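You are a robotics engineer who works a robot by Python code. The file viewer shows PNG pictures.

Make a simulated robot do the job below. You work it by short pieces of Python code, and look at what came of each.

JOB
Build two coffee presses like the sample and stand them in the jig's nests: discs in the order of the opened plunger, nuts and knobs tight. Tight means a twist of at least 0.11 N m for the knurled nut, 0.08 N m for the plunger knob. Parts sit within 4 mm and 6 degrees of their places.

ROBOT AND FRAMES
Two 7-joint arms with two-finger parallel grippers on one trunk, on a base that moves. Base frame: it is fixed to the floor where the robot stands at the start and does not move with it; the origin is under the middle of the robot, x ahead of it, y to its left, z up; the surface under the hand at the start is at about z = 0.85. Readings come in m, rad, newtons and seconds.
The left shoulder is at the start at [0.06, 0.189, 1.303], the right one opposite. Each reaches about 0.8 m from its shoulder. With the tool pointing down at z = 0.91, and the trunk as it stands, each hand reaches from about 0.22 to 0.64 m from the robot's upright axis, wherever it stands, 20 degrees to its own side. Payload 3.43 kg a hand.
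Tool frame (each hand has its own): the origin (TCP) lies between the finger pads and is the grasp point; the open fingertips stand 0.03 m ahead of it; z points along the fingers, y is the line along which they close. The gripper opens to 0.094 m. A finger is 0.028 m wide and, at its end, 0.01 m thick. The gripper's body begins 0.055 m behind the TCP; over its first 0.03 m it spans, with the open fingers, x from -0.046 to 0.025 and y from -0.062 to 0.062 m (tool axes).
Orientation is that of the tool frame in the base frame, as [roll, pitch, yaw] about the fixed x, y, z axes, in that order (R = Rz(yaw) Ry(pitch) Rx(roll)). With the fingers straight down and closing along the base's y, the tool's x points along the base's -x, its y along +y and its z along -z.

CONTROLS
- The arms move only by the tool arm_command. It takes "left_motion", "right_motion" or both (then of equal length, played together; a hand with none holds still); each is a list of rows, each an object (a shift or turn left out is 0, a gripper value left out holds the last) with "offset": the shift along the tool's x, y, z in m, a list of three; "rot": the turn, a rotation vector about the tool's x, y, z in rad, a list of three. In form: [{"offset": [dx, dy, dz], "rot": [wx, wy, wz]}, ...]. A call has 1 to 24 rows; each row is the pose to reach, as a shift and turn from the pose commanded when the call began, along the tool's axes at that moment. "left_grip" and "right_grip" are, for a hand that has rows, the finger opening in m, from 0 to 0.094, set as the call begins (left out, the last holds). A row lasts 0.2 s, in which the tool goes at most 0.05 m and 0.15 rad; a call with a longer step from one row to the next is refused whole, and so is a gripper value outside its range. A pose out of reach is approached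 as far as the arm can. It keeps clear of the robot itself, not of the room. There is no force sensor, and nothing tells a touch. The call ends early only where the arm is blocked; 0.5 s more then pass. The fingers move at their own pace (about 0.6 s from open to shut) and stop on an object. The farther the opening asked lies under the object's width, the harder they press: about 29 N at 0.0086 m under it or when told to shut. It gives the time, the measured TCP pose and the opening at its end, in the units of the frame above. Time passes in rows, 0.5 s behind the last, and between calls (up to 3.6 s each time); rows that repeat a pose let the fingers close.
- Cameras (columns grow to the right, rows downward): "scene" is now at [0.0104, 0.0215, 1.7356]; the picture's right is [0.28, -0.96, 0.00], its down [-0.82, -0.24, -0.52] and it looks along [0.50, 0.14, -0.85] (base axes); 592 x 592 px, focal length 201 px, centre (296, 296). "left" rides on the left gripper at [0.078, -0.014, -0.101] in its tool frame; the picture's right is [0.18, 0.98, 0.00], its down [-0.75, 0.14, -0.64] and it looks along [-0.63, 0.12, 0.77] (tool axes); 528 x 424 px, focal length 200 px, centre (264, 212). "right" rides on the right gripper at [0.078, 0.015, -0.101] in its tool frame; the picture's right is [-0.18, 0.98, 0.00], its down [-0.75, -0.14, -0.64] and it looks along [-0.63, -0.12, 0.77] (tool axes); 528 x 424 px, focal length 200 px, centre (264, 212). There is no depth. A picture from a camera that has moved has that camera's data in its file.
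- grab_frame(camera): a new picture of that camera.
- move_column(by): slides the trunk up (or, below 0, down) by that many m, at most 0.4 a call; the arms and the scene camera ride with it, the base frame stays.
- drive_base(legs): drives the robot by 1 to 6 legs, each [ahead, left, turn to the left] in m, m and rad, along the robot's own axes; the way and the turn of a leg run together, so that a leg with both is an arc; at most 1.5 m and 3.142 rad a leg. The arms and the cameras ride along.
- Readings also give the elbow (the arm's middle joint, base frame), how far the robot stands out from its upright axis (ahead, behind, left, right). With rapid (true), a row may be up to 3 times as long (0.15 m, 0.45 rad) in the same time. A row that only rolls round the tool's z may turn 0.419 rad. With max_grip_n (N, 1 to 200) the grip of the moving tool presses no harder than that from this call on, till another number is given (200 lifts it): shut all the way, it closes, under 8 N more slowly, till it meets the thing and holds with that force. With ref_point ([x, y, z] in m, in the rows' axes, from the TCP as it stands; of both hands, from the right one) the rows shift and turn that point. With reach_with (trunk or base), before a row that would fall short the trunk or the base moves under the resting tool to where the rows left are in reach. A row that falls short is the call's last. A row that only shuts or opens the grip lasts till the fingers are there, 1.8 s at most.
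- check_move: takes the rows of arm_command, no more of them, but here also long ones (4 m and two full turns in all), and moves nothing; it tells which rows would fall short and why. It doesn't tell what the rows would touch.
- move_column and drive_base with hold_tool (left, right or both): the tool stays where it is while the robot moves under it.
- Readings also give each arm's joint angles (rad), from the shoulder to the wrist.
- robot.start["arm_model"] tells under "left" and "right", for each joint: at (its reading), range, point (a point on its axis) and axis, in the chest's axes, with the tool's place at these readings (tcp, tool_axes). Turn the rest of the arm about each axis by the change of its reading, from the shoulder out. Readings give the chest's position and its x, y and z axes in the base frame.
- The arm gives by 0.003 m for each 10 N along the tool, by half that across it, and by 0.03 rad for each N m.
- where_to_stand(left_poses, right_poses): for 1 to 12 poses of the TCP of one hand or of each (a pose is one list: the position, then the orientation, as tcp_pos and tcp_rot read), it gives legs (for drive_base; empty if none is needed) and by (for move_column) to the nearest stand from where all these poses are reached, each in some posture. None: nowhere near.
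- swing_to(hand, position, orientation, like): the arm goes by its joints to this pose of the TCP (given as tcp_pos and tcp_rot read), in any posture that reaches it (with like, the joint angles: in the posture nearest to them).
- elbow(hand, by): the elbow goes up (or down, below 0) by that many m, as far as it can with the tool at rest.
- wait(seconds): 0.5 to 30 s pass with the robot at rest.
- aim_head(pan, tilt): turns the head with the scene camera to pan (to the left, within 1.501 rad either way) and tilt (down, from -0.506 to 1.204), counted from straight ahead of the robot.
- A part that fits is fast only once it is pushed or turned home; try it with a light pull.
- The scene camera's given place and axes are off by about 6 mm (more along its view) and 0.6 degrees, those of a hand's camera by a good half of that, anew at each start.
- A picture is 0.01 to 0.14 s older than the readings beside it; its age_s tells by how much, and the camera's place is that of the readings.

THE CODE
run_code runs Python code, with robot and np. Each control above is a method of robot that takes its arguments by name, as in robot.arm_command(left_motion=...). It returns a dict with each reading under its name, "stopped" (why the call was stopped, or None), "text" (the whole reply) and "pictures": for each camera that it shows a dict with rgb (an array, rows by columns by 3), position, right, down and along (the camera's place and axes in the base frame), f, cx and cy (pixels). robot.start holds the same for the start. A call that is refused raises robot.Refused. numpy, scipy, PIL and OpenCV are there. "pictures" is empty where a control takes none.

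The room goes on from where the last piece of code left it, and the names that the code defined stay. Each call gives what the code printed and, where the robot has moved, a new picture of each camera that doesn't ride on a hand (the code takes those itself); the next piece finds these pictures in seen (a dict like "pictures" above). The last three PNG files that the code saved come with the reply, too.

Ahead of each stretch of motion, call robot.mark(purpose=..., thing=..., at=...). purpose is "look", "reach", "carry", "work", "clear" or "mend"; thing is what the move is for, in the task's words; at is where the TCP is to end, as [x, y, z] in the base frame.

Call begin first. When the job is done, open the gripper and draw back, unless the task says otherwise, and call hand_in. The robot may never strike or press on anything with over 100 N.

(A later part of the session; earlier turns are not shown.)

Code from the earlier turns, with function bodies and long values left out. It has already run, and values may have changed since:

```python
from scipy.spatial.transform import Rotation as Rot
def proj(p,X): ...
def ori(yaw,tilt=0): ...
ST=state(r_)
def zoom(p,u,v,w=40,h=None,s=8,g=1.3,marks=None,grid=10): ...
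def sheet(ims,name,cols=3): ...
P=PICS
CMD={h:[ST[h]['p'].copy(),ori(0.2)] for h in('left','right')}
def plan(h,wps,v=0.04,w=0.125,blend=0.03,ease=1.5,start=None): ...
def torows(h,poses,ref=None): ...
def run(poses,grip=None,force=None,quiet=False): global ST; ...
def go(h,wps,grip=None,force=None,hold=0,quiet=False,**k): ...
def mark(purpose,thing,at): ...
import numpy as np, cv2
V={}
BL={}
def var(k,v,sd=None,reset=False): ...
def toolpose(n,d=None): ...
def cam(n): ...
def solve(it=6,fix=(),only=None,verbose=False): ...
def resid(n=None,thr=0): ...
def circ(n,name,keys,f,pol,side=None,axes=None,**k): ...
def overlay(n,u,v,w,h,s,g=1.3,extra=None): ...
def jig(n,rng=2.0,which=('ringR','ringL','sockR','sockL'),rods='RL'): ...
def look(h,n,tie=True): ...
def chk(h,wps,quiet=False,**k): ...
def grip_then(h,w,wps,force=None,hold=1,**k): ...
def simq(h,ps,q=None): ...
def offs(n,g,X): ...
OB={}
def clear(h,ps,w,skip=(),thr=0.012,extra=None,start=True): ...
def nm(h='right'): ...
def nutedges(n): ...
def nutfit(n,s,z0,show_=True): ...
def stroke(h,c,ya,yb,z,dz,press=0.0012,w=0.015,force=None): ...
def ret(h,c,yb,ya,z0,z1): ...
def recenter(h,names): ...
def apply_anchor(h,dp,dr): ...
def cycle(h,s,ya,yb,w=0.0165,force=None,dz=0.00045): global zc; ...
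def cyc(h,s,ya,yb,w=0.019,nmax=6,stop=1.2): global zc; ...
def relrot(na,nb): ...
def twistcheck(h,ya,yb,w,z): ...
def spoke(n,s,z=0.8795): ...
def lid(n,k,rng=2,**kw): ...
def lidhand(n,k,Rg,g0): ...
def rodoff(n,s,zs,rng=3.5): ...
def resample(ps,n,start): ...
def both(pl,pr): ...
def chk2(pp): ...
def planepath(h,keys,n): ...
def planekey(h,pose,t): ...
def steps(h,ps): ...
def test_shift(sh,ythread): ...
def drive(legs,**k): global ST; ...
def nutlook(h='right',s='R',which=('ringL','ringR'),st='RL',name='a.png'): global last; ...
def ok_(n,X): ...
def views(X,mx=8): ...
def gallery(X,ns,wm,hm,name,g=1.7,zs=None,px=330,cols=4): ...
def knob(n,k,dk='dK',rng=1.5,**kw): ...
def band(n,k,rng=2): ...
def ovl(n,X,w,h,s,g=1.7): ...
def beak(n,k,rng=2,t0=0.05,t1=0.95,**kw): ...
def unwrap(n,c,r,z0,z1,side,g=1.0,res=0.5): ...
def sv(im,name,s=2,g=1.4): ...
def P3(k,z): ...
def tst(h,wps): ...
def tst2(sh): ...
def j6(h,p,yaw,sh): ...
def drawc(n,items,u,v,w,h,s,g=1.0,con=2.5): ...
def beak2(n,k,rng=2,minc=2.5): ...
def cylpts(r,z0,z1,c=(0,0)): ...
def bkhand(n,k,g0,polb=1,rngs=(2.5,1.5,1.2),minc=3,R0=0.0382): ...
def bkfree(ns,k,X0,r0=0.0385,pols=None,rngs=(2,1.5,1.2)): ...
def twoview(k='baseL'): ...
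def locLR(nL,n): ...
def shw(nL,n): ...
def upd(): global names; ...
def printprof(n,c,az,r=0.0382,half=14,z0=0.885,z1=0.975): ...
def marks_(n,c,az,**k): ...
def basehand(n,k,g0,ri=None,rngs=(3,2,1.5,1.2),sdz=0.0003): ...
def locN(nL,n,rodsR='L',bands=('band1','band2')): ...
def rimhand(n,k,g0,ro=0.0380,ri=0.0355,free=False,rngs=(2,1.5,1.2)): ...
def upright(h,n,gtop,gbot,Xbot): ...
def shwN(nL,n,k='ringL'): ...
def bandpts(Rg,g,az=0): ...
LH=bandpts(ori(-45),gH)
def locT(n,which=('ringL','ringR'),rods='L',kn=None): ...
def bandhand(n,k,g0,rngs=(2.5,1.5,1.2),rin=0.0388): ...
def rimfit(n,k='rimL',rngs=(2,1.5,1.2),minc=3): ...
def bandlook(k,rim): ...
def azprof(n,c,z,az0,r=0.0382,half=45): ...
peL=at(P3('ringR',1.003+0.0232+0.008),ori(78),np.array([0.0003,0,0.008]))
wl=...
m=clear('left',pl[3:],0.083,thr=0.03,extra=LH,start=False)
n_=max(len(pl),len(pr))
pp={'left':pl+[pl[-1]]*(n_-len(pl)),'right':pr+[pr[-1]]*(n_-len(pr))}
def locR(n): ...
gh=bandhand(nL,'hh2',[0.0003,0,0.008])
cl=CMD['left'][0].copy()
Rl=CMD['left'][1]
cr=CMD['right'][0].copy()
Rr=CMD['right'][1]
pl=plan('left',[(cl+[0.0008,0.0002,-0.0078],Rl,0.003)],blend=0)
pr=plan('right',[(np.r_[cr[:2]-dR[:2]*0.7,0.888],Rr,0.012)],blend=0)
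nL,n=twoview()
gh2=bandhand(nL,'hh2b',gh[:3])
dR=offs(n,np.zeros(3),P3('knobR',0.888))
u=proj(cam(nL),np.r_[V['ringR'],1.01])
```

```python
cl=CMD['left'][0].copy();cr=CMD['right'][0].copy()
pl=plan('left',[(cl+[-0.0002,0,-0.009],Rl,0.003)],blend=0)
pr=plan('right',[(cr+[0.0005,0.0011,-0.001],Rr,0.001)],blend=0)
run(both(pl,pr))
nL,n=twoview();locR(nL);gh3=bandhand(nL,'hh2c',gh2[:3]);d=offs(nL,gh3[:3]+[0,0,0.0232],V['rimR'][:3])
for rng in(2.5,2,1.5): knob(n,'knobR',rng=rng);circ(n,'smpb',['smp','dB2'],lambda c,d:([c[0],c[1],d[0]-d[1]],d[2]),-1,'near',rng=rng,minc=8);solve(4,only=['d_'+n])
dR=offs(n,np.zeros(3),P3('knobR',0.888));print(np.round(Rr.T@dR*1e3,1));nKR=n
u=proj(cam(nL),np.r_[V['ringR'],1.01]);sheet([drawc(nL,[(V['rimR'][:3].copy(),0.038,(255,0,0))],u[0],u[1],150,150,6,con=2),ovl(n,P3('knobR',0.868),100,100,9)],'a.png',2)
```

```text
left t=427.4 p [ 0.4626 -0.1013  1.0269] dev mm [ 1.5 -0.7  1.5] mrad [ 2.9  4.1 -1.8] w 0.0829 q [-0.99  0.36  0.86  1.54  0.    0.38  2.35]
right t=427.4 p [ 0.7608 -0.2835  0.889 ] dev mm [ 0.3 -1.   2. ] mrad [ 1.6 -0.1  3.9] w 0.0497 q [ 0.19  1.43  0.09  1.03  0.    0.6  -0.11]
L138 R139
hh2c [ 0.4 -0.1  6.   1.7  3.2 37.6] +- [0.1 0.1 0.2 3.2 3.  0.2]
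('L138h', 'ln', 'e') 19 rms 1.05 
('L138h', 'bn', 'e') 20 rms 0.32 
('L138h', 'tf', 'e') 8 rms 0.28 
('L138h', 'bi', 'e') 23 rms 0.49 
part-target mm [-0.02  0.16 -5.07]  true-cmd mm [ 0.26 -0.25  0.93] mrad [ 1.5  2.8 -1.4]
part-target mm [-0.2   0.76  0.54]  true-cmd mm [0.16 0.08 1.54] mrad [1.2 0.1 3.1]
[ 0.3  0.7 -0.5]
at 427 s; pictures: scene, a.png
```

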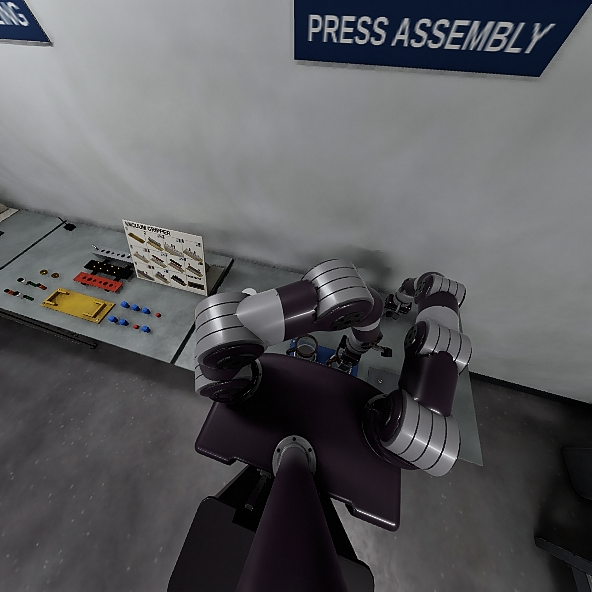

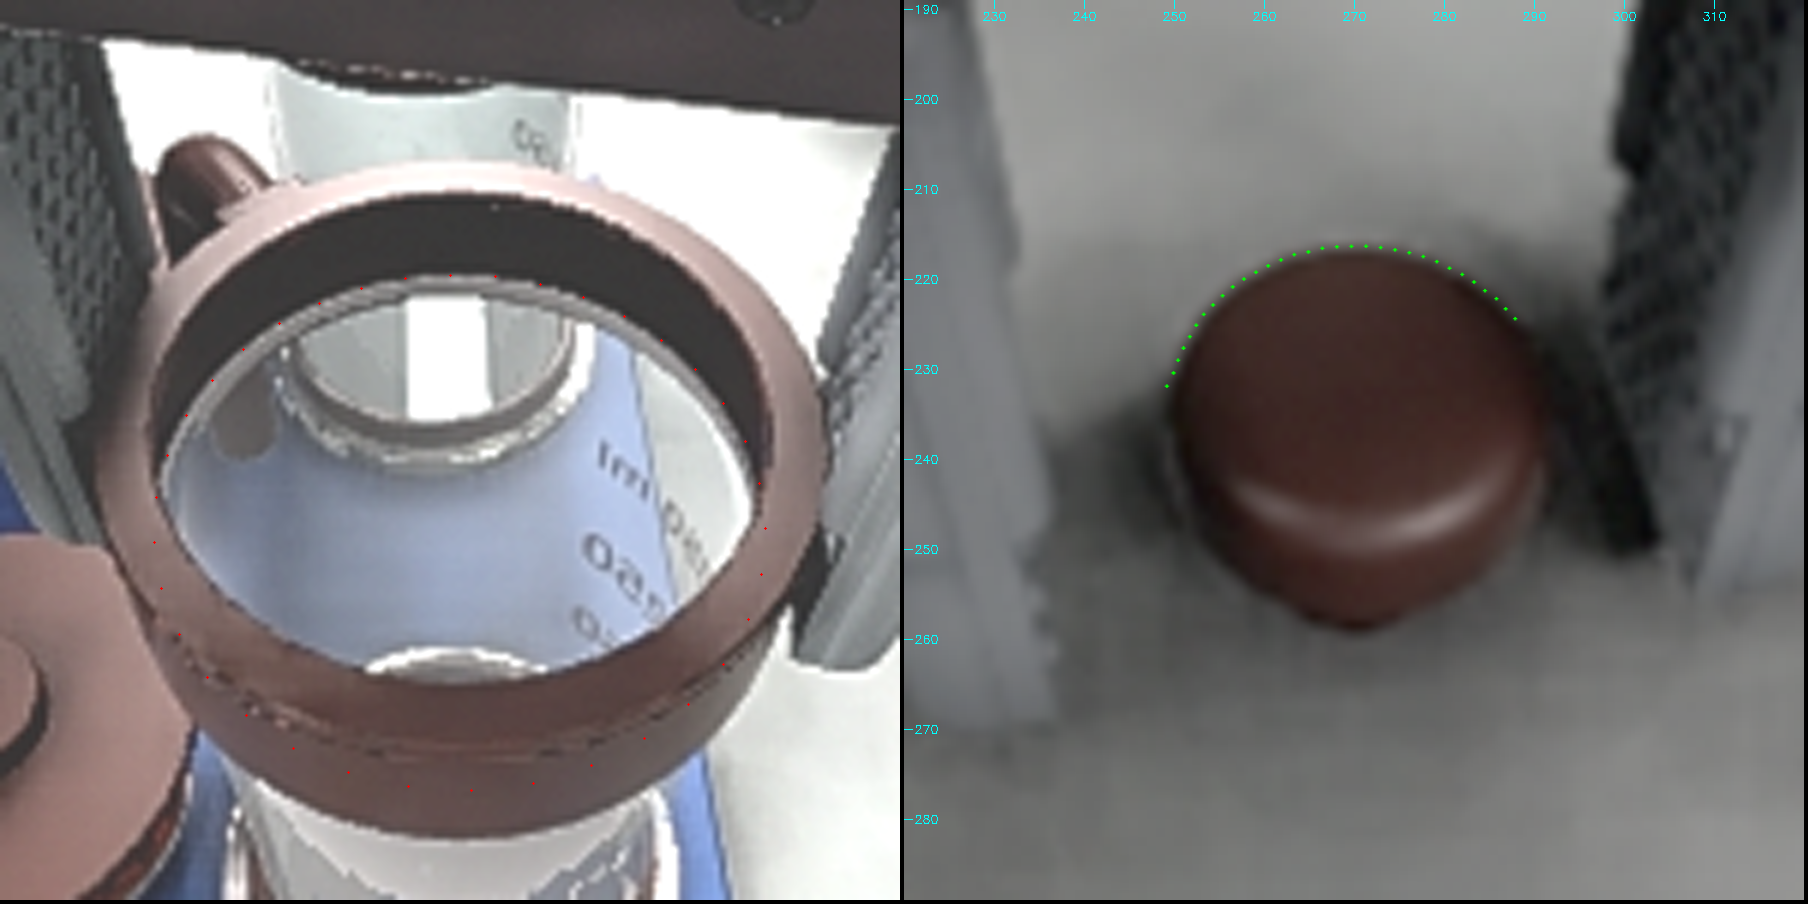

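```python
cl=CMD['left'][0].copy()
pl=plan('left',[(cl+[0,0,-0.0185],Rl,0.004)],blend=0)
mark('work','band with handle',cl-[0,0,0.015]);run({'left':pl,'right':[tuple(CMD['right'])]},{'right':0.021})
nL,n=twoview();locR(nL);g=bandhand(nL,'hh2d',gh3[:3]);d=offs(nL,g[:3],V['rimR'][:3]);t,Rt=toolpose(nL);print('band top',t+Rt@g[:3]);bandR=t+Rt@g[:3]
u=proj(cam(nL),np.r_[V['ringR'],0.99]);sheet([drawc(nL,[(V['rimR'][:3].copy(),0.038,(255,0,0))],u[0],u[1]+20,150,180,5,con=2),zoom(P[n],268,238,100,100,9,1.7)],'a.png',2)
```

```text
left t=428.9 p [ 0.4618 -0.1022  1.0119] dev mm [ 0.6 -1.6  5. ] mrad [ 4.5  1.7 -1.8] w 0.0829 q [-0.99  0.41  0.87  1.52 -0.    0.35  2.35]
right t=428.9 p [ 0.7608 -0.2836  0.8893] dev mm [ 0.3 -1.1  2.3] mrad [3.8 1.7 3.9] w 0.0283 q [ 0.2   1.43  0.08  1.02  0.    0.61 -0.11]
L140 R141
hh2d [ 0.4 -0.1  5.9 -1.5  2.1 37.6] +- [0.1 0.1 0.2 3.2 2.9 0.2]
('L140h', 'ln', 'e') 24 rms 0.49 
('L140h', 'bn', 'e') 19 rms 0.36 
('L140h', 'tf', 'e') 8 rms 0.34 
('L140h', 'bi', 'e') 23 rms 0.35 
part-target mm [ 0.29 -0.2   2.41]  true-cmd mm [ 0.62 -0.59  3.64] mrad [ 4.   0.8 -0.6]
band top [ 0.4618 -0.1016  1.0046]
at 429 s; pictures: scene, a.png
```

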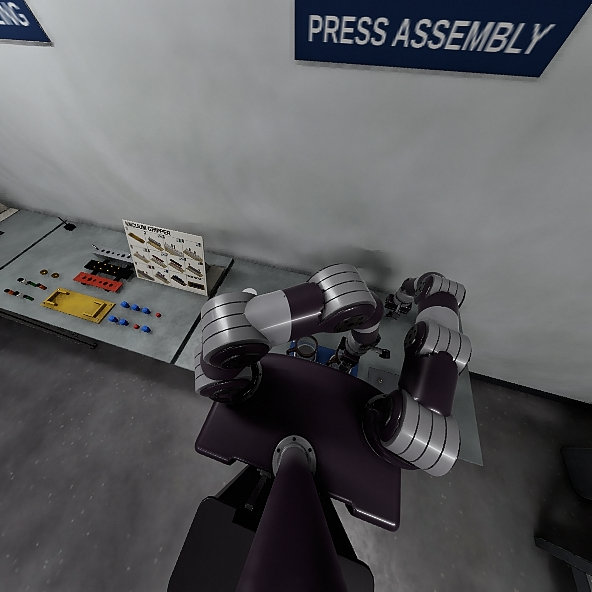

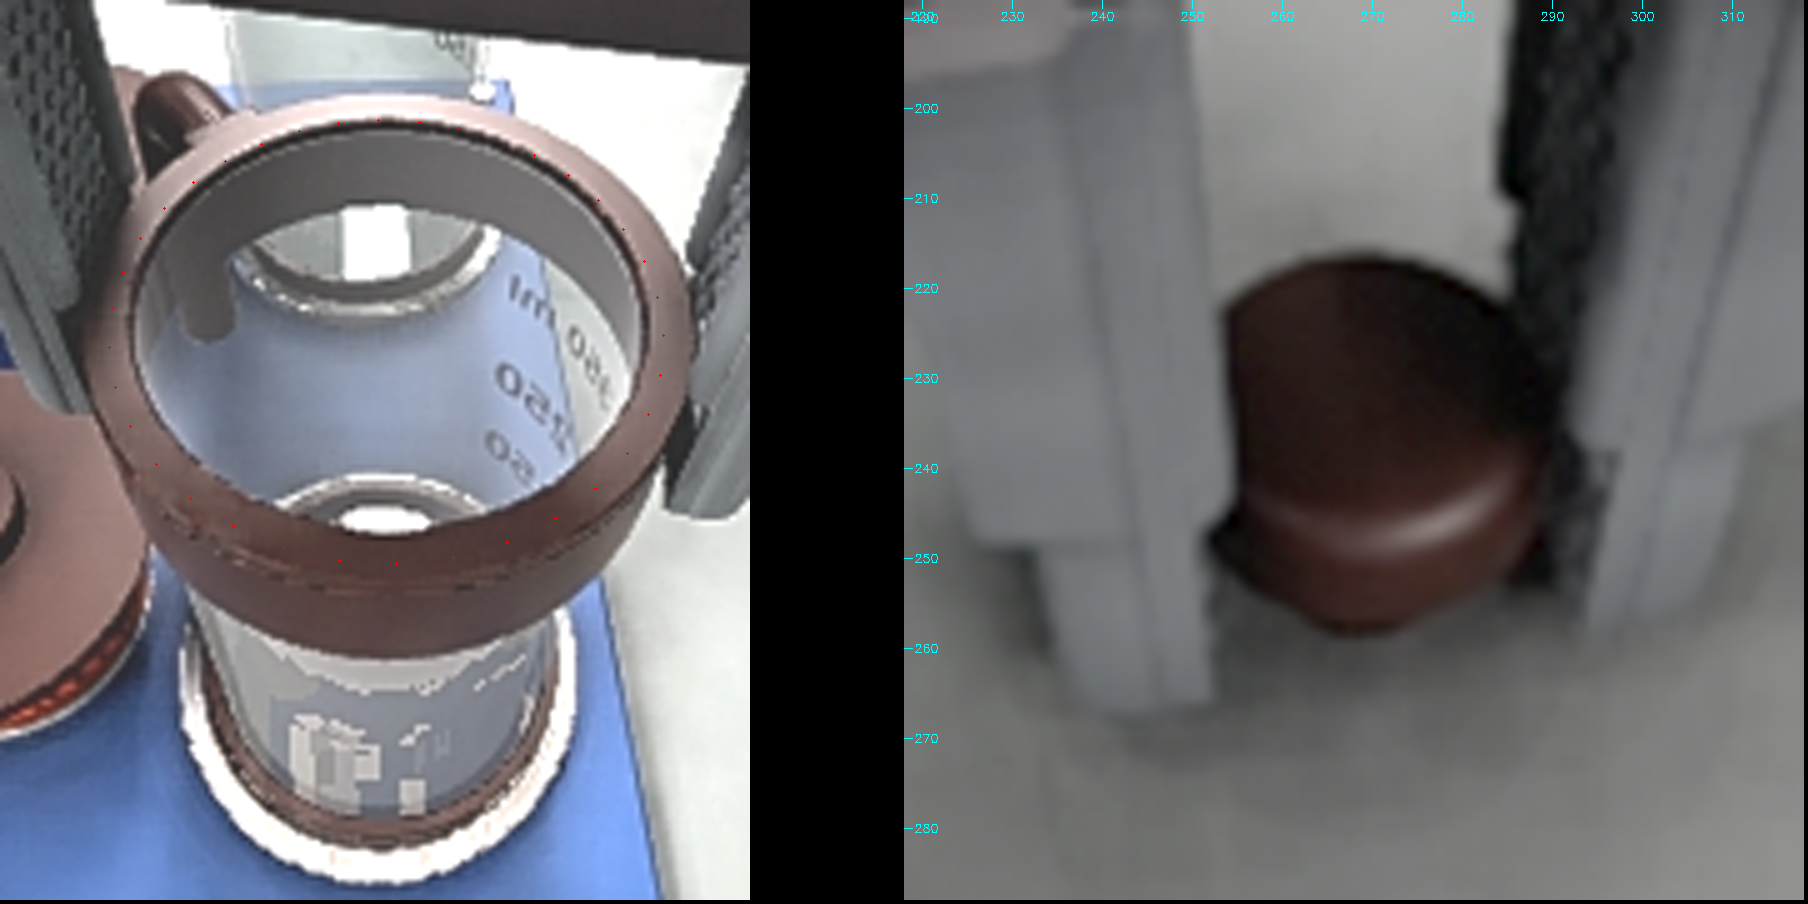

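```python
print(ST['chest'],robot.wait if False else '')
def heading(h,p,sh):
    c=ST['chest']+sh;s=c+np.array([0.0586,0.19 if h=='left' else -0.19,0]);return np.degrees(np.arctan2(p[1]-s[1],p[0]-s[0]))
def tstand(sh):
    sh=np.array(sh,float);out=[]
    for h,s in(('right','R'),('left','L')):
        o='left' if h=='right' else 'right';tip=V['tip'+s];hd=heading(h,tip,sh);ring=V['ring'+s]
        w=[(np.r_[0.56,tip[1]+(0.1 if h=='left' else -0.1),1.10],ori(hd+60)),(np.r_[tip[:2],1.075],ori(hd+165))]+[(np.r_[tip[:2],1.052],ori(hd+y)) for y in(165,80,0,-80,-165)]
        w+=[(np.r_[tip[:2],1.052],ori(hd-80)),(np.r_[tip[:2],1.215],ori(hd-80)),(np.r_[ring[:2],1.215],ori(hd-80)),(np.r_[ring[:2],1.06],ori(hd-80))]
        park=(np.array([0.56,0.25,1.12]),ori(0)) if o=='left' else (np.array([0.56,-0.32,1.12]),ori(0))
        t=robot.check_move(**{h+'_motion':torows(h,[(p-sh,R) for p,R in w]),o+'_motion':torows(o,[(park[0]-sh,park[1])]*len(w))})['text']
        out.append('%s hd %.0f: %s'%(s,hd,t[:150]))
    print(sh,*out,sep='\n   ')
for s in [(-0.13,-0.03,0.11),(-0.15,-0.03,0.11),(-0.11,-0.03,0.11),(-0.13,-0.03,0.0),(-0.13,-0.03,0.06)]:
    try: tstand(s)
    except Exception as e: print(s,e)
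```

```text
[0.2102 0.002  1.2999] 
[-0.13 -0.03  0.11]
   R hd 29: every row is in reach
   L hd -29: left hand would fall short: row 9, 10, 11 (row 9: joint 4, 5 at its end (1 is at the shoulder); short by 0.033 m and 0.017 rad; another posture of the
[-0.15 -0.03  0.11]
   R hd 27: every row is in reach
   L hd -27: left hand would fall short: row 9, 10, 11 (row 9: the arm can't take that pose from this posture; short by 0.07 m and 0.0 rad; another posture of the 
[-0.11 -0.03  0.11]
   R hd 32: every row is in reach
   L hd -31: left hand would fall short: row 9, 10, 11 (row 9: joint 4, 5 at its end (1 is at the shoulder); short by 0.022 m and 0.017 rad; another posture of the
[-0.13 -0.03  0.  ]
   R hd 29: right hand would fall short: row 2 (row 2: joint 4, 7 at its end (1 is at the shoulder); short by 0.005 m and 0.105 rad; another posture of the arm re
   L hd -29: left hand would fall short: row 9, 10, 11 (row 9: joint 4 at its end (1 is at the shoulder); short by 0.16 m and 0.0 rad; another posture of the arm r
[-0.13 -0.03  0.06]
   R hd 29: every row is in reach
   L hd -29: left hand would fall short: row 9, 10, 11 (row 9: joint 4, 5 at its end (1 is at the shoulder); short by 0.084 m and 0.017 rad; another posture of the
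at 429 s; pictures: scene
```

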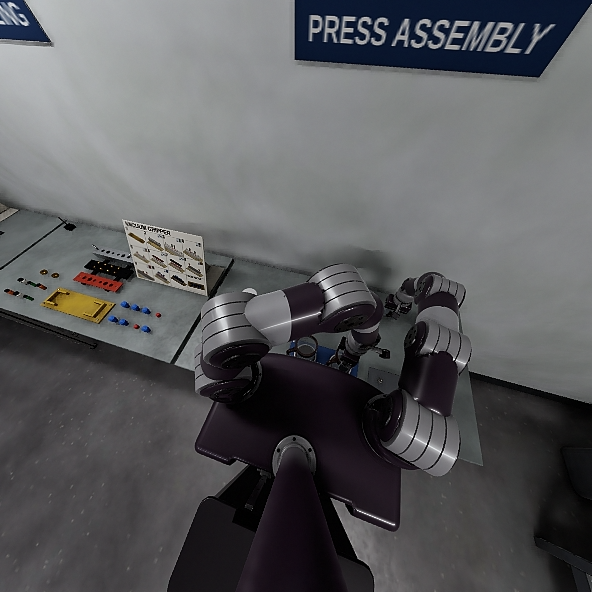

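```python
def tleft(sh,ys=(165,80,0,-80,-165),yl=-80,zt=1.215):
    sh=np.array(sh,float);h='left';tip=V['tipL'];hd=heading(h,tip,sh);ring=V['ringL']
    pre=[(CMD['left'][0]+[0,0,0.045],ori(78)),(np.array([0.6,0.05,1.05]),ori(40)),(P3('knobL',0.89),ori(10)),(P3('knobL',0.96),ori(10))]
    w=[(np.r_[0.56,tip[1]+0.1,1.10],ori(hd+70)),(np.r_[tip[:2],1.075],ori(hd+ys[0]))]+[(np.r_[tip[:2],1.052],ori(hd+y)) for y in ys]
    w+=[(np.r_[tip[:2],1.052],ori(hd+yl)),(np.r_[tip[:2],zt],ori(hd+yl)),(np.r_[ring[:2],zt],ori(hd+yl)),(np.r_[ring[:2],1.06],ori(hd+yl))]
    ps=pre+[(p-sh,R) for p,R in w]
    t=robot.check_move(left_motion=torows(h,ps),right_motion=torows('right',[(np.array([0.56,-0.32,1.12])-sh,ori(0))]*len(ps)))['text'];print(sh,t[:220])
for s in [(-0.13,-0.03,0.11),(-0.15,-0.03,0.11),(-0.11,-0.03,0.11)]: tleft(s)
tleft((-0.13,-0.03,0.11),ys=(150,80,0,-80,-150));tleft((-0.13,-0.03,0.11),ys=(80,0,-80),yl=0)
```

```text
[-0.13 -0.03  0.11] left hand would fall short: row 13, 14, 15 (row 13: joint 4, 5 at its end (1 is at the shoulder); short by 0.032 m and 0.017 rad; another posture of the arm reaches the last pose; with reach_with the robot looks for a pl
[-0.15 -0.03  0.11] left hand would fall short: row 13, 14, 15 (row 13: the arm can't take that pose from this posture; short by 0.072 m and 0.0 rad; another posture of the arm reaches the last pose; with reach_with the robot looks for a pl
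[-0.11 -0.03  0.11] left hand would fall short: row 13, 14, 15 (row 13: joint 4, 5 at its end (1 is at the shoulder); short by 0.022 m and 0.017 rad; another posture of the arm reaches the last pose; with reach_with the robot looks for a pl
[-0.13 -0.03  0.11] left hand would fall short: row 13, 14, 15 (row 13: joint 4, 5 at its end (1 is at the shoulder); short by 0.032 m and 0.017 rad; another posture of the arm reaches the last pose; with reach_with the robot looks for a pl
[-0.13 -0.03  0.11] every row is in reach
at 429 s; pictures: scene
```

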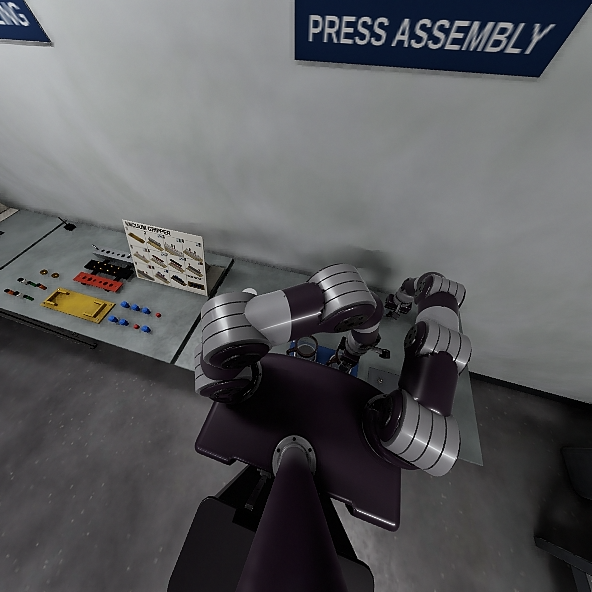

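```python
for s in [(-0.18,-0.03,0.11),(-0.20,-0.03,0.11),(-0.22,-0.03,0.11),(-0.20,-0.03,0.08),(-0.18,-0.03,0.06)]:
    tleft(s)
    sh=np.array(s);row=[]
    for h,k in(('right','R'),('left','L')):
        tip=V['tip'+k];hd=heading(h,tip,sh)
        wp=[(np.r_[tip[:2],1.052]-sh,ori(hd)),(np.r_[tip[:2],1.215]-sh,ori(hd)),(np.r_[V['ring'+k],1.215]-sh,ori(hd)),(np.r_[V['ring'+k],1.06]-sh,ori(hd))]
        for i in range(4):
            q=np.array(simq(h,plan(h,wp[:i+1])))[-1];row.append('%s J4 %.2f J6 %.2f'%(k,q[3],q[5]))
    print('    ',row)
```

```text
[-0.18 -0.03  0.11] left hand would fall short: row 13, 14, 15 (row 13: the arm can't take that pose from this posture; short by 0.108 m and 0.0 rad; another posture of the arm reaches the last pose; with reach_with the robot looks for a pl
     ['R J4 1.87 J6 -0.01', 'R J4 2.11 J6 0.36', 'R J4 1.83 J6 0.54', 'R J4 1.64 J6 0.25', 'L J4 1.49 J6 0.13', 'L J4 1.78 J6 0.48', 'L J4 1.50 J6 0.63', 'L J4 1.28 J6 0.35']
[-0.2  -0.03  0.11] left hand would fall short: row 13, 14, 15 (row 13: joint 5 at its end (1 is at the shoulder); short by 0.133 m and 0.0 rad; another posture of the arm reaches the last pose; with reach_with the robot looks for a place f
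     ['R J4 1.81 J6 0.04', 'R J4 2.05 J6 0.40', 'R J4 1.76 J6 0.59', 'R J4 1.57 J6 0.31', 'L J4 1.44 J6 0.18', 'L J4 1.72 J6 0.51', 'L J4 1.42 J6 0.68', 'L J4 1.21 J6 0.40']
[-0.22 -0.03  0.11] left hand would fall short: row 11 (row 11: joint 7 at its end (1 is at the shoulder); short by 0.001 m and 0.105 rad; another posture of the arm reaches the last pose; with reach_with the robot looks for a place from wh
     ['R J4 1.76 J6 0.10', 'R J4 1.99 J6 0.44', 'R J4 1.68 J6 0.64', 'R J4 1.49 J6 0.37', 'L J4 1.38 J6 0.23', 'L J4 1.65 J6 0.55', 'L J4 1.35 J6 0.72', 'L J4 1.14 J6 0.46']
[-0.2  -0.03  0.08] left hand would fall short: row 10, 13, 14, 15 (row 10: joint 7 at its end (1 is at the shoulder); short by 0.002 m and 1.396 rad; another posture of the arm reaches the last pose; with reach_with the robot looks for a p
     ['R J4 1.87 J6 0.09', 'R J4 2.07 J6 0.49', 'R J4 1.77 J6 0.66', 'R J4 1.62 J6 0.35', 'L J4 1.51 J6 0.22', 'L J4 1.74 J6 0.60', 'L J4 1.44 J6 0.74', 'L J4 1.27 J6 0.44']
[-0.18 -0.03  0.06] left hand would fall short: row 13, 14, 15 (row 13: the arm can't take that pose from this posture; short by 0.157 m and 0.0 rad; another posture of the arm reaches the last pose; with reach_with the robot looks for a pl
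     ['R J4 1.97 J6 0.07', 'R J4 2.14 J6 0.52', 'R J4 1.85 J6 0.67', 'R J4 1.73 J6 0.32', 'L J4 1.61 J6 0.21', 'L J4 1.82 J6 0.63', 'L J4 1.53 J6 0.75', 'L J4 1.38 J6 0.42']
at 429 s; pictures: scene
```

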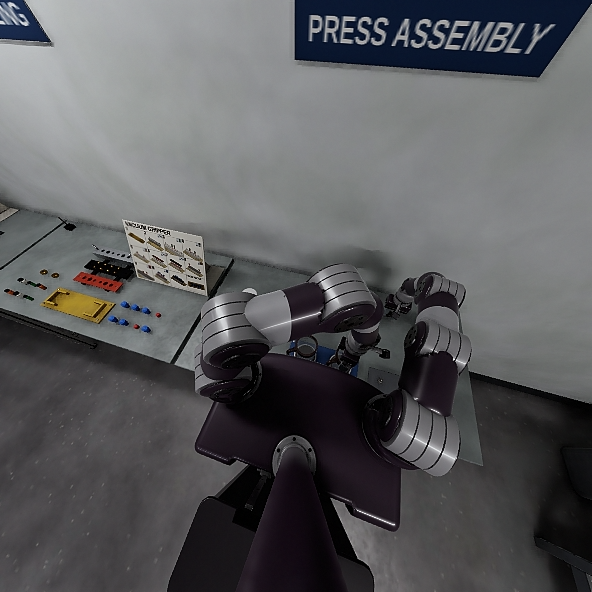

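```python
def tfull(sh,h,k,zt=1.215,ymax=160):
    sh=np.array(sh,float);tip=V['tip'+k];hd=heading(h,tip,sh);ring=V['ring'+k];sg=1 if h=='left' else -1;o='right' if h=='left' else 'left'
    pre=[(CMD['left'][0]+[0,0,0.045],ori(78)),(np.array([0.6,0.05,1.05]),ori(40)),(P3('knobL',0.96),ori(10))] if h=='left' else []
    w=[(np.r_[0.5,tip[1]+0.15*sg,1.10],ori(hd+50)),(np.r_[0.42,tip[1]+0.06*sg,1.10],ori(hd+110)),(np.r_[tip[:2],1.075],ori(hd+ymax))]+[(np.r_[tip[:2],1.052],ori(hd+y)) for y in np.linspace(ymax,-ymax,9)]
    w+=[(np.r_[tip[:2],1.052],ori(hd-y)) for y in(110,60)]+[(np.r_[tip[:2],1.13],ori(hd-60)),(np.r_[tip[:2],zt],ori(hd-60)),(np.r_[ring[:2],zt],ori(hd-60)),(np.r_[ring[:2],1.06],ori(hd-60))]
    ps=pre+[(p-sh,R) for p,R in w];park=(np.array([0.5,-0.32*sg,1.12])-sh,ori(0))
    t=robot.check_move(**{h+'_motion':torows(h,ps),o+'_motion':torows(o,[park]*len(ps))})['text']
    wp=[(np.r_[tip[:2],1.052]-sh,ori(hd)),(np.r_[tip[:2],zt]-sh,ori(hd)),(np.r_[ring,zt]-sh,ori(hd))]
    qs=[np.array(simq(h,plan(h,wp[:i+1])))[-1] for i in range(3)]
    print(sh,k,'hd %.0f'%hd,'J6',np.round([q[5] for q in qs],2),'J4',np.round([q[3] for q in qs],2),t[:120])
for s in [(-0.24,-0.03,0.08),(-0.24,-0.03,0.05),(-0.22,-0.03,0.03),(-0.22,-0.03,0.0),(-0.26,-0.03,0.1)]:
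    tfull(s,'right','R');tfull(s,'left','L')
```

```text
[-0.24 -0.03  0.08] R hd 21 J6 [0.2  0.57 0.76] J4 [1.76 1.93 1.6 ] right hand would fall short: row 3, 4, 5 (row 3: joint 7 at its end (1 is at the shoulder); short by 0.006 m and 0.401 r
[-0.24 -0.03  0.08] L hd -21 J6 [0.32 0.66 0.83] J4 [1.39 1.6  1.28] left hand would fall short: row 14, 15, 16, 17 (row 14: joint 3, 7 at its end (1 is at the shoulder); short by 0.001 m a
[-0.24 -0.03  0.05] R hd 21 J6 [0.25 0.65 0.83] J4 [1.81 1.93 1.6 ] right hand would fall short: row 3, 4, 5 (row 3: joint 7 at its end (1 is at the shoulder); short by 0.007 m and 0.401 r
[-0.24 -0.03  0.05] L hd -21 J6 [0.37 0.74 0.9 ] J4 [1.45 1.61 1.29] left hand would fall short: row 14, 15, 16, 17 (row 14: joint 7 at its end (1 is at the shoulder); short by 0.001 m and 
[-0.22 -0.03  0.03] R hd 22 J6 [0.24 0.68 0.84] J4 [1.9  2.   1.68] right hand would fall short: row 3, 4, 5 (row 3: joint 7 at its end (1 is at the shoulder); short by 0.007 m and 0.401 r
[-0.22 -0.03  0.03] L hd -22 J6 [0.36 0.77 0.91] J4 [1.55 1.68 1.37] left hand would fall short: row 14, 15, 16, 17 (row 14: joint 7 at its end (1 is at the shoulder); short by 0.001 m and 
[-0.22 -0.03  0.  ] R hd 22 J6 [0.31 0.78 0.93] J4 [1.94 1.98 1.66] right hand would fall short: row 3, 4, 5 (row 3: joint 7 at its end (1 is at the shoulder); short by 0.007 m and 0.401 r
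[-0.22 -0.03  0.  ] L hd -22 J6 [0.42 0.86 0.94] J4 [1.59 1.68 1.55] left hand would fall short: row 14, 15, 16, 17 (row 14: joint 7 at its end (1 is at the shoulder); short by 0.002 m and 
[-0.26 -0.03  0.1 ] R hd 20 J6 [0.23 0.55 0.77] J4 [1.65 1.85 1.51] right hand would fall short: row 3, 4, 5 (row 3: joint 7 at its end (1 is at the shoulder); short by 0.006 m and 0.401 r
[-0.26 -0.03  0.1 ] L hd -20 J6 [0.34 0.65 0.84] J4 [1.29 1.51 1.19] left hand would fall short: row 14, 15, 16, 17 (row 14: joint 7 at its end (1 is at the shoulder); short by 0.001 m and
at 429 s; pictures: scene
```

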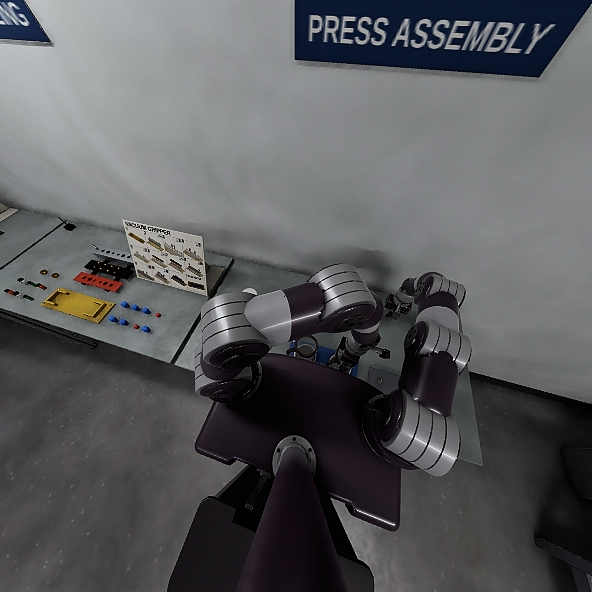

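```python
def torows(h,poses,ref=None):
    p0,R0_=ref or CMD[h];rows=[];prev=np.zeros(3)
    for p,Rm in poses:
        w=Rot.from_matrix(R0_.T@Rm).as_rotvec();a=np.linalg.norm(w)
        if a>1e-6:
            c=[w/a*(a+2*np.pi*k) for k in(-2,-1,0,1)];w=min(c,key=lambda x:np.linalg.norm(x-prev))
        prev=w;rows.append(dict(offset=[float(x) for x in R0_.T@(p-p0)],rot=[float(x) for x in w]))
    return rows
for s in [(-0.24,-0.03,0.08),(-0.24,-0.03,0.05),(-0.22,-0.03,0.05),(-0.22,-0.03,0.0)]:
    try: tfull(s,'right','R');tfull(s,'left','L')
    except Exception as e: print(s,e)
```

```text
[-0.24 -0.03  0.08] R hd 21 J6 [0.2  0.57 0.76] J4 [1.76 1.93 1.6 ] every row is in reach
[-0.24 -0.03  0.08] L hd -21 J6 [0.32 0.66 0.83] J4 [1.39 1.6  1.28] every row is in reach
[-0.24 -0.03  0.05] R hd 21 J6 [0.25 0.65 0.83] J4 [1.81 1.93 1.6 ] every row is in reach
[-0.24 -0.03  0.05] L hd -21 J6 [0.37 0.74 0.9 ] J4 [1.45 1.61 1.29] every row is in reach
[-0.22 -0.03  0.05] R hd 22 J6 [0.2  0.62 0.79] J4 [1.87 2.   1.68] every row is in reach
[-0.22 -0.03  0.05] L hd -22 J6 [0.32 0.71 0.86] J4 [1.51 1.68 1.37] every row is in reach
[-0.22 -0.03  0.  ] R hd 22 J6 [0.31 0.78 0.93] J4 [1.94 1.98 1.66] every row is in reach
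[-0.22 -0.03  0.  ] L hd -22 J6 [0.42 0.86 0.94] J4 [1.59 1.68 1.55] every row is in reach
at 429 s; pictures: scene
```

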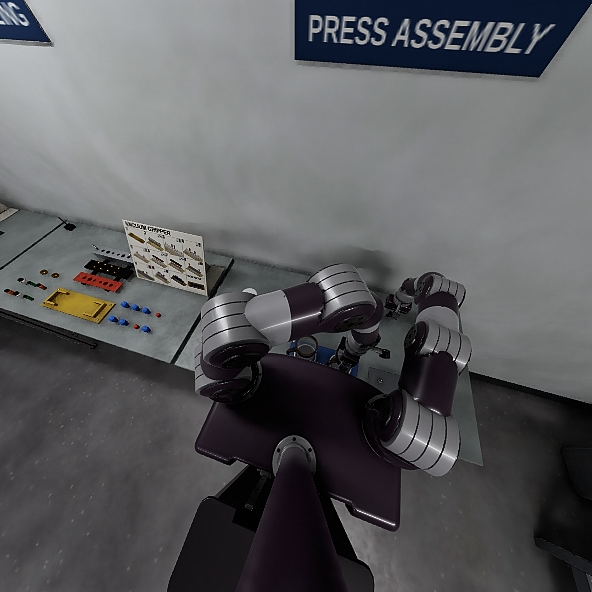

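```python
for s in [(-0.19,-0.03,0.0),(-0.175,-0.03,0.0),(-0.19,-0.04,0.0)]:
    tfull(s,'right','R',zt=1.21);tfull(s,'left','L',zt=1.21)
e=np.array([np.cos(np.radians(123)),np.sin(np.radians(123))])
OB['bkR']=(bandR[0],bandR[1],0.0417,1.006);OB['hR']=(*(bandR[:2]+e*0.066),0.014,1.006);OB.pop('knobR',None)
cl=CMD['left'][0].copy();cr=CMD['right'][0].copy()
wl=[(cl+[0,0,0.042],Rl,0.02),([0.58,0.02,1.06],ori(48)),([0.72,0.14,1.0],ori(18)),(P3('knobL',0.925),ori(10),0.03)]
pl=plan('left',wl,v=0.04,w=0.138,blend=0.025);clear('left',pl,0.094,thr=0.03)
clear('left',[(P3('knobL',0.888),ori(10))],0.05,thr=0.04,start=False)
```

```text
[-0.19 -0.03  0.  ] R hd 24 J6 [0.23 0.72 0.85] J4 [2.03 2.09 1.79] every row is in reach
[-0.19 -0.03  0.  ] L hd -24 J6 [0.36 0.81 0.92] J4 [1.69 1.79 1.49] every row is in reach
[-0.175 -0.03   0.   ] R hd 25 J6 [0.2  0.7  0.82] J4 [2.08 2.14 1.85] every row is in reach
[-0.175 -0.03   0.   ] L hd -25 J6 [0.33 0.79 0.89] J4 [1.74 1.84 1.55] every row is in reach
[-0.19 -0.04  0.  ] R hd 26 J6 [0.24 0.73 0.86] J4 [2.02 2.07 1.78] every row is in reach
[-0.19 -0.04  0.  ] L hd -22 J6 [0.35 0.81 0.91] J4 [1.7 1.8 1.5] every row is in reach
clear: {'finger-rodR': (np.float64(22.5), 0), 'finger-bkR': (np.float64(4.5), 0), 'finger-hR': (np.float64(12.3), 3), 'finger-bkL': (np.float64(20.5), 5)}
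clear: {'finger-floor': (np.float64(7.0), 0), 'finger-knobL': (np.float64(10.5), 0)}
at 429 s; pictures: scene
```

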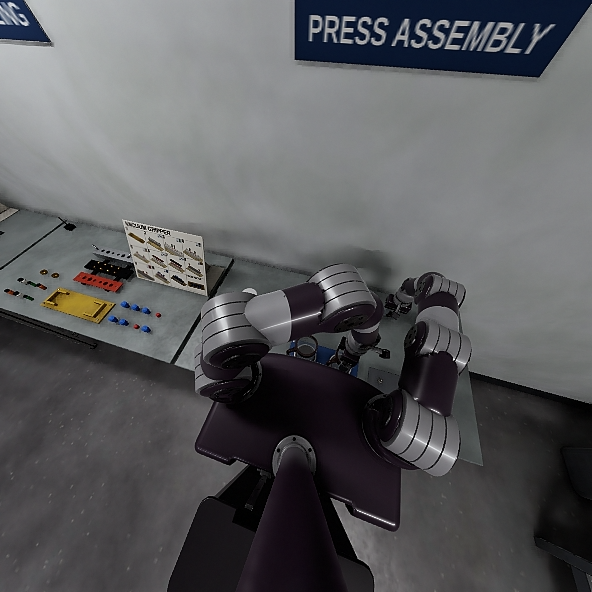

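```python
LK=np.r_[cylpts(0.0145,0.011,0.023),cylpts(0.008,0.023,0.038)]
wr=[(cr+[0,0,0.03],Rr,0.018),([0.67,-0.255,1.08],ori(90))]
pr=plan('right',wr,v=0.04,w=0.138,blend=0.025);clear('right',pr[2:],0.03,thr=0.04,extra=LK,start=False)
pl=[tuple(CMD['left'])]+pl;pr=[tuple(CMD['right'])]+pr
n_=max(len(pl),len(pr));pp={'left':pl+[pl[-1]]*(n_-len(pl)),'right':pr+[pr[-1]]*(n_-len(pr))};print(len(pl),len(pr))
print('hand distance',np.round([np.linalg.norm((a[0]-b[0])[:2]) for a,b in zip(pp['left'],pp['right'])],3))
if chk2(pp):
    mark('reach','plunger knob',P3('knobL',0.888));run(pp,{'left':0.094})
    nL,n=twoview();sv(P[n]['rgb'],'c.png');sv(P[nL]['rgb'],'b.png')
    for rng in(2.5,2,1.5): knob(nL,'knobL',rng=rng);solve(4,only=['d_'+nL])
    dL=offs(nL,np.zeros(3),P3('knobL',0.925))
```

```text
clear: {}
17 16
hand distance [0.35  0.35  0.349 0.342 0.331 0.322 0.32  0.322 0.328 0.338 0.353 0.371 0.392 0.407 0.417 0.427 0.431]
17 every row is in reach
left t=433.6 p [0.7516 0.165  0.9231] dev mm [ 0.9 -3.4 -1.9] mrad [3.2 2.6 2.1] w 0.0939 q [-0.05  1.08  0.55  0.9  -0.    0.62  0.24]
right t=433.6 p [ 0.6697 -0.2563  1.0805] dev mm [-0.3 -1.3  0.5] mrad [-3.   1.6  0.8] w 0.0283 q [ 0.17  0.64  0.24  1.74 -0.01  0.52 -1.73]
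L142 R143
part-target mm [ 0.82 -2.52 -0.77]  true-cmd mm [ 0.82 -2.52 -0.77] mrad [2.7 2.6 2.6]
at 434 s; pictures: scene, c.png, b.png
```

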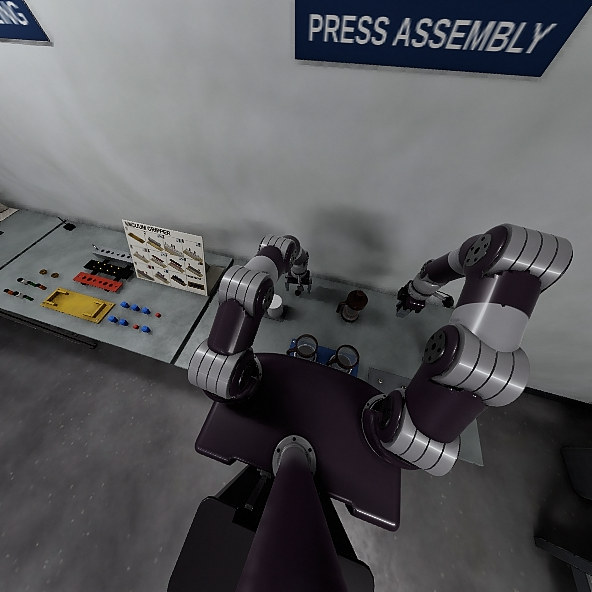

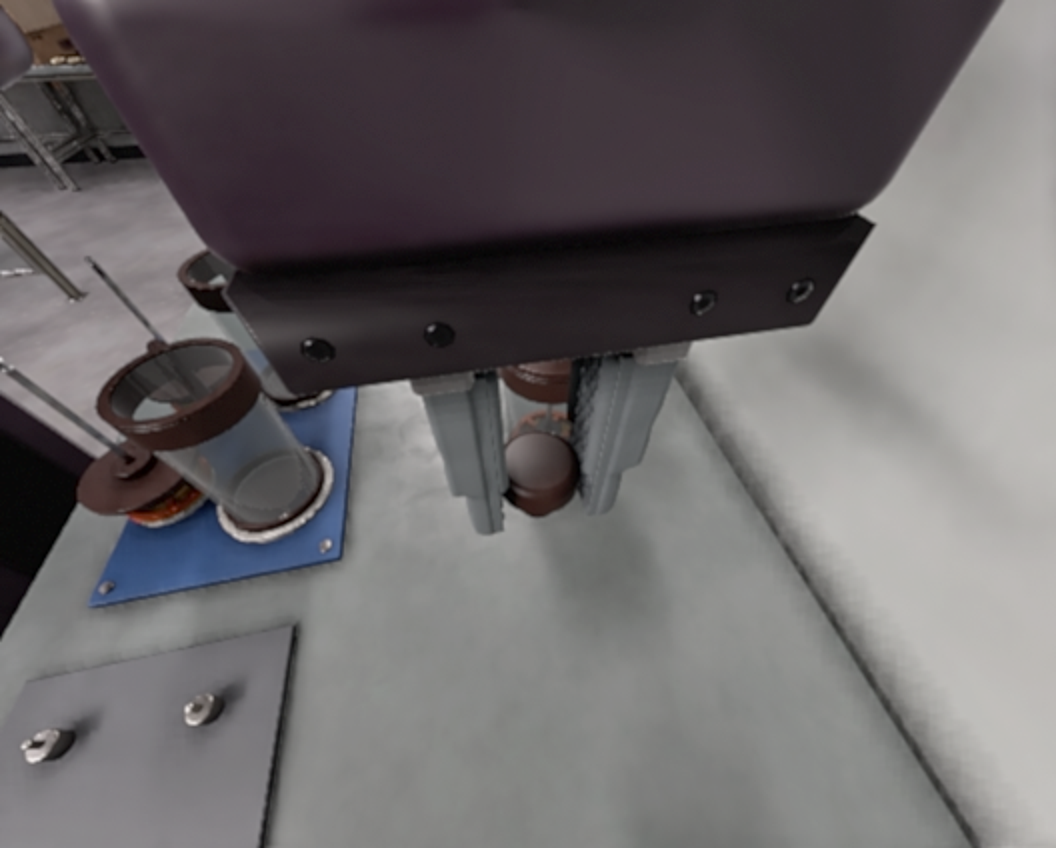

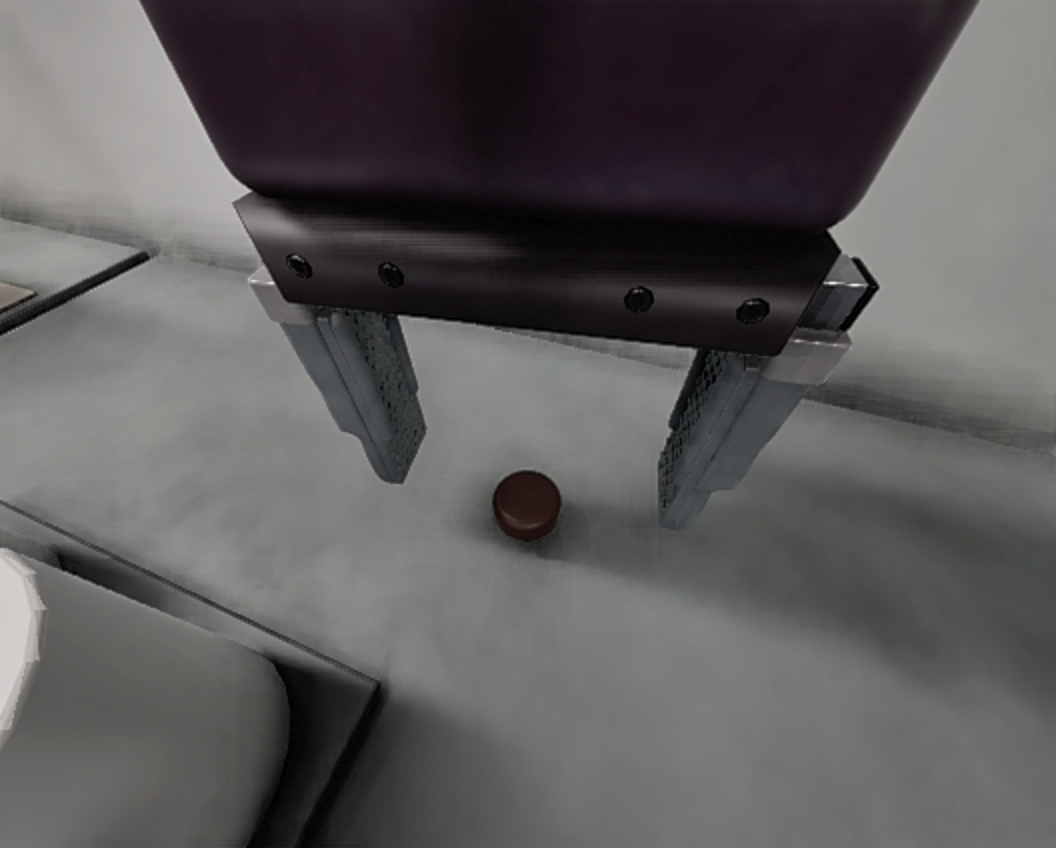

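```python
cl=CMD['left'][0].copy();Rl=CMD['left'][1]
tl=np.r_[cl[:2]+[-0.0004,0.0012],0.8878];go('left',[(tl,Rl,0.012)],grip=0.05,blend=0)
nL=nm('left');look('left',nL);print(nL)
for rng in(2.5,2,1.5): knob(nL,'knobL',rng=rng);solve(4,only=['d_'+nL])
dL=offs(nL,np.zeros(3),P3('knobL',0.888));print(np.round(Rl.T@dL*1e3,1));nKL=nL
sheet([ovl(nL,P3('knobL',0.868),100,100,9)],'a.png',1)
```

```text
left t=435.1 p [0.7514 0.1686 0.8887] dev mm [ 1.1 -0.9  0.9] mrad [2.8 4.6 2.1] w 0.0499 q [-0.05  1.21  0.52  0.82 -0.    0.6   0.23]
L144
part-target mm [0.93 0.47 0.52]  true-cmd mm [ 1.33 -0.73  0.72] mrad [2.8 3.5 1.8]
[-1.   0.3 -0.5]
at 435 s; pictures: scene, a.png
```

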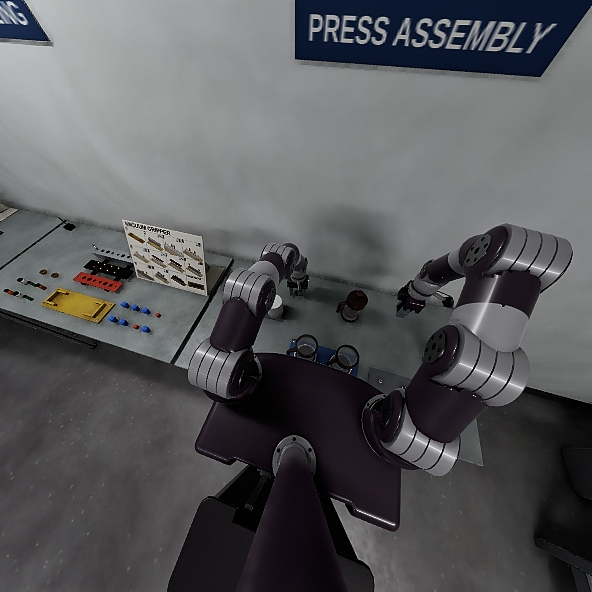

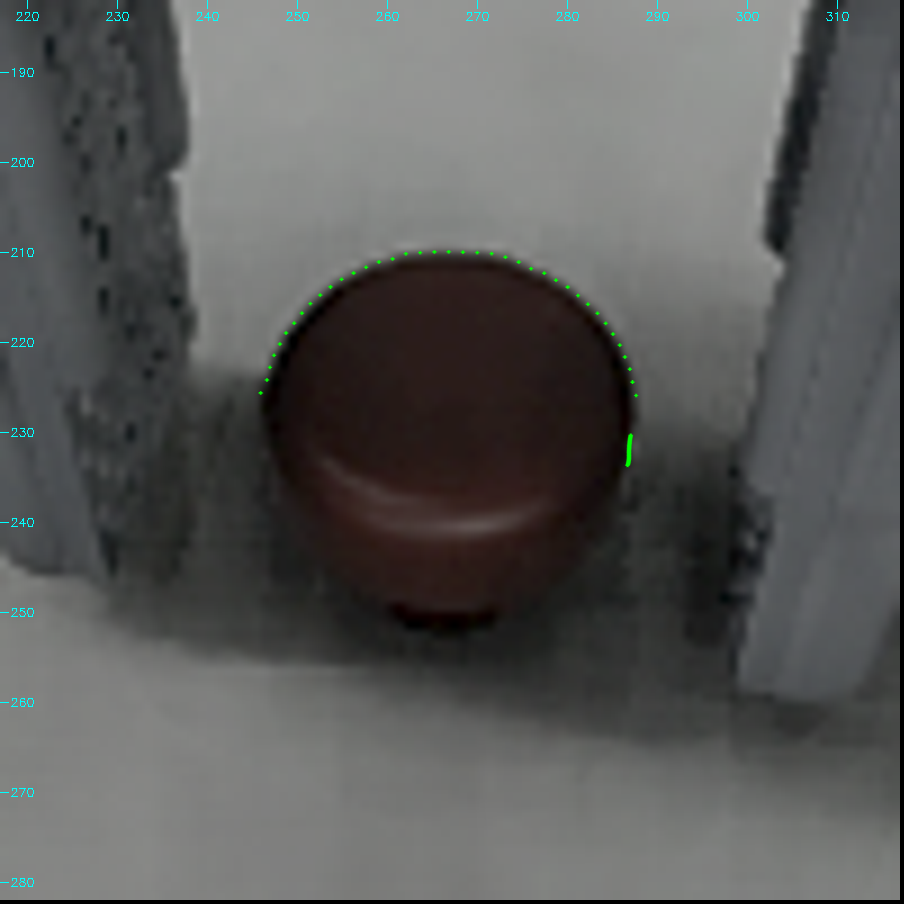

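```python
OB.pop('knobL',None);cl=CMD['left'][0].copy()
wl=[(cl+[0,0,0.03],Rl,0.018),([0.70,0.22,1.08],ori(75))]
pl=plan('left',wl,v=0.04,w=0.138,blend=0.025);m=clear('left',pl[2:],0.03,thr=0.04,extra=LK,start=False)
sh=np.array([-0.18,-0.03,0])
for h,p0_ in(('left',pl[-1]),('right',CMD['right'])):
    clear(h,[(p0_[0]+sh*t,p0_[1]) for t in np.linspace(0,1,10)],0.03,thr=0.05,extra=LK,start=False)
if m>0.01 and chk('left',wl,v=0.04,w=0.138,blend=0.025):
    mark('reach','plunger knob',cl);grip_then('left',0.021,[])
    if 0.026<ST['left']['w']<0.031:
        mark('carry','plunger knob',V['tipR']+[0,0,0.028]);run({'left':pl})
        r=drive([[-0.18,-0.03,0.0]]);print(ST['chest'])
        nL,n=twoview();sv(P[n]['rgb'],'c.png');sv(P[nL]['rgb'],'b.png')
```

```text
clear: {}
clear: {}
clear: {}
11 rows: every row is in reach
left t=436.0 p [0.7509 0.1685 0.8886] dev mm [ 0.6 -1.1  0.8] mrad [-4.5 -6.9  2. ] w 0.0284 q [-0.05  1.2   0.53  0.83  0.    0.58  0.22]
left t=438.7 p [0.7015 0.2191 1.0799] dev mm [ 1.5 -0.9 -0.1] mrad [0.4 1.5 1.6] w 0.0284 q [0.06 0.5  0.64 1.33 0.   0.68 1.25]
None [0.1956, 0.0765, 0.356] [0.0336, -0.0192, 0.356]
left t=440.7 p [0.5167 0.1904 1.0817] dev mm [ 1.5 -0.9  1.7] mrad [ 1.8 -1.1  3.6] w 0.0284 q [0.06 0.49 0.64 1.33 0.   0.67 1.25]
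right t=440.7 p [ 0.4872 -0.2843  1.0793] dev mm [-0.  -0.5 -0.7] mrad [-1.  -3.6 -0.2] w 0.0283 q [ 0.18  0.64  0.24  1.74 -0.    0.52 -1.74]
[ 0.027  -0.0271  1.3007]
L145 R146
at 441 s; pictures: scene, c.png, b.png
```

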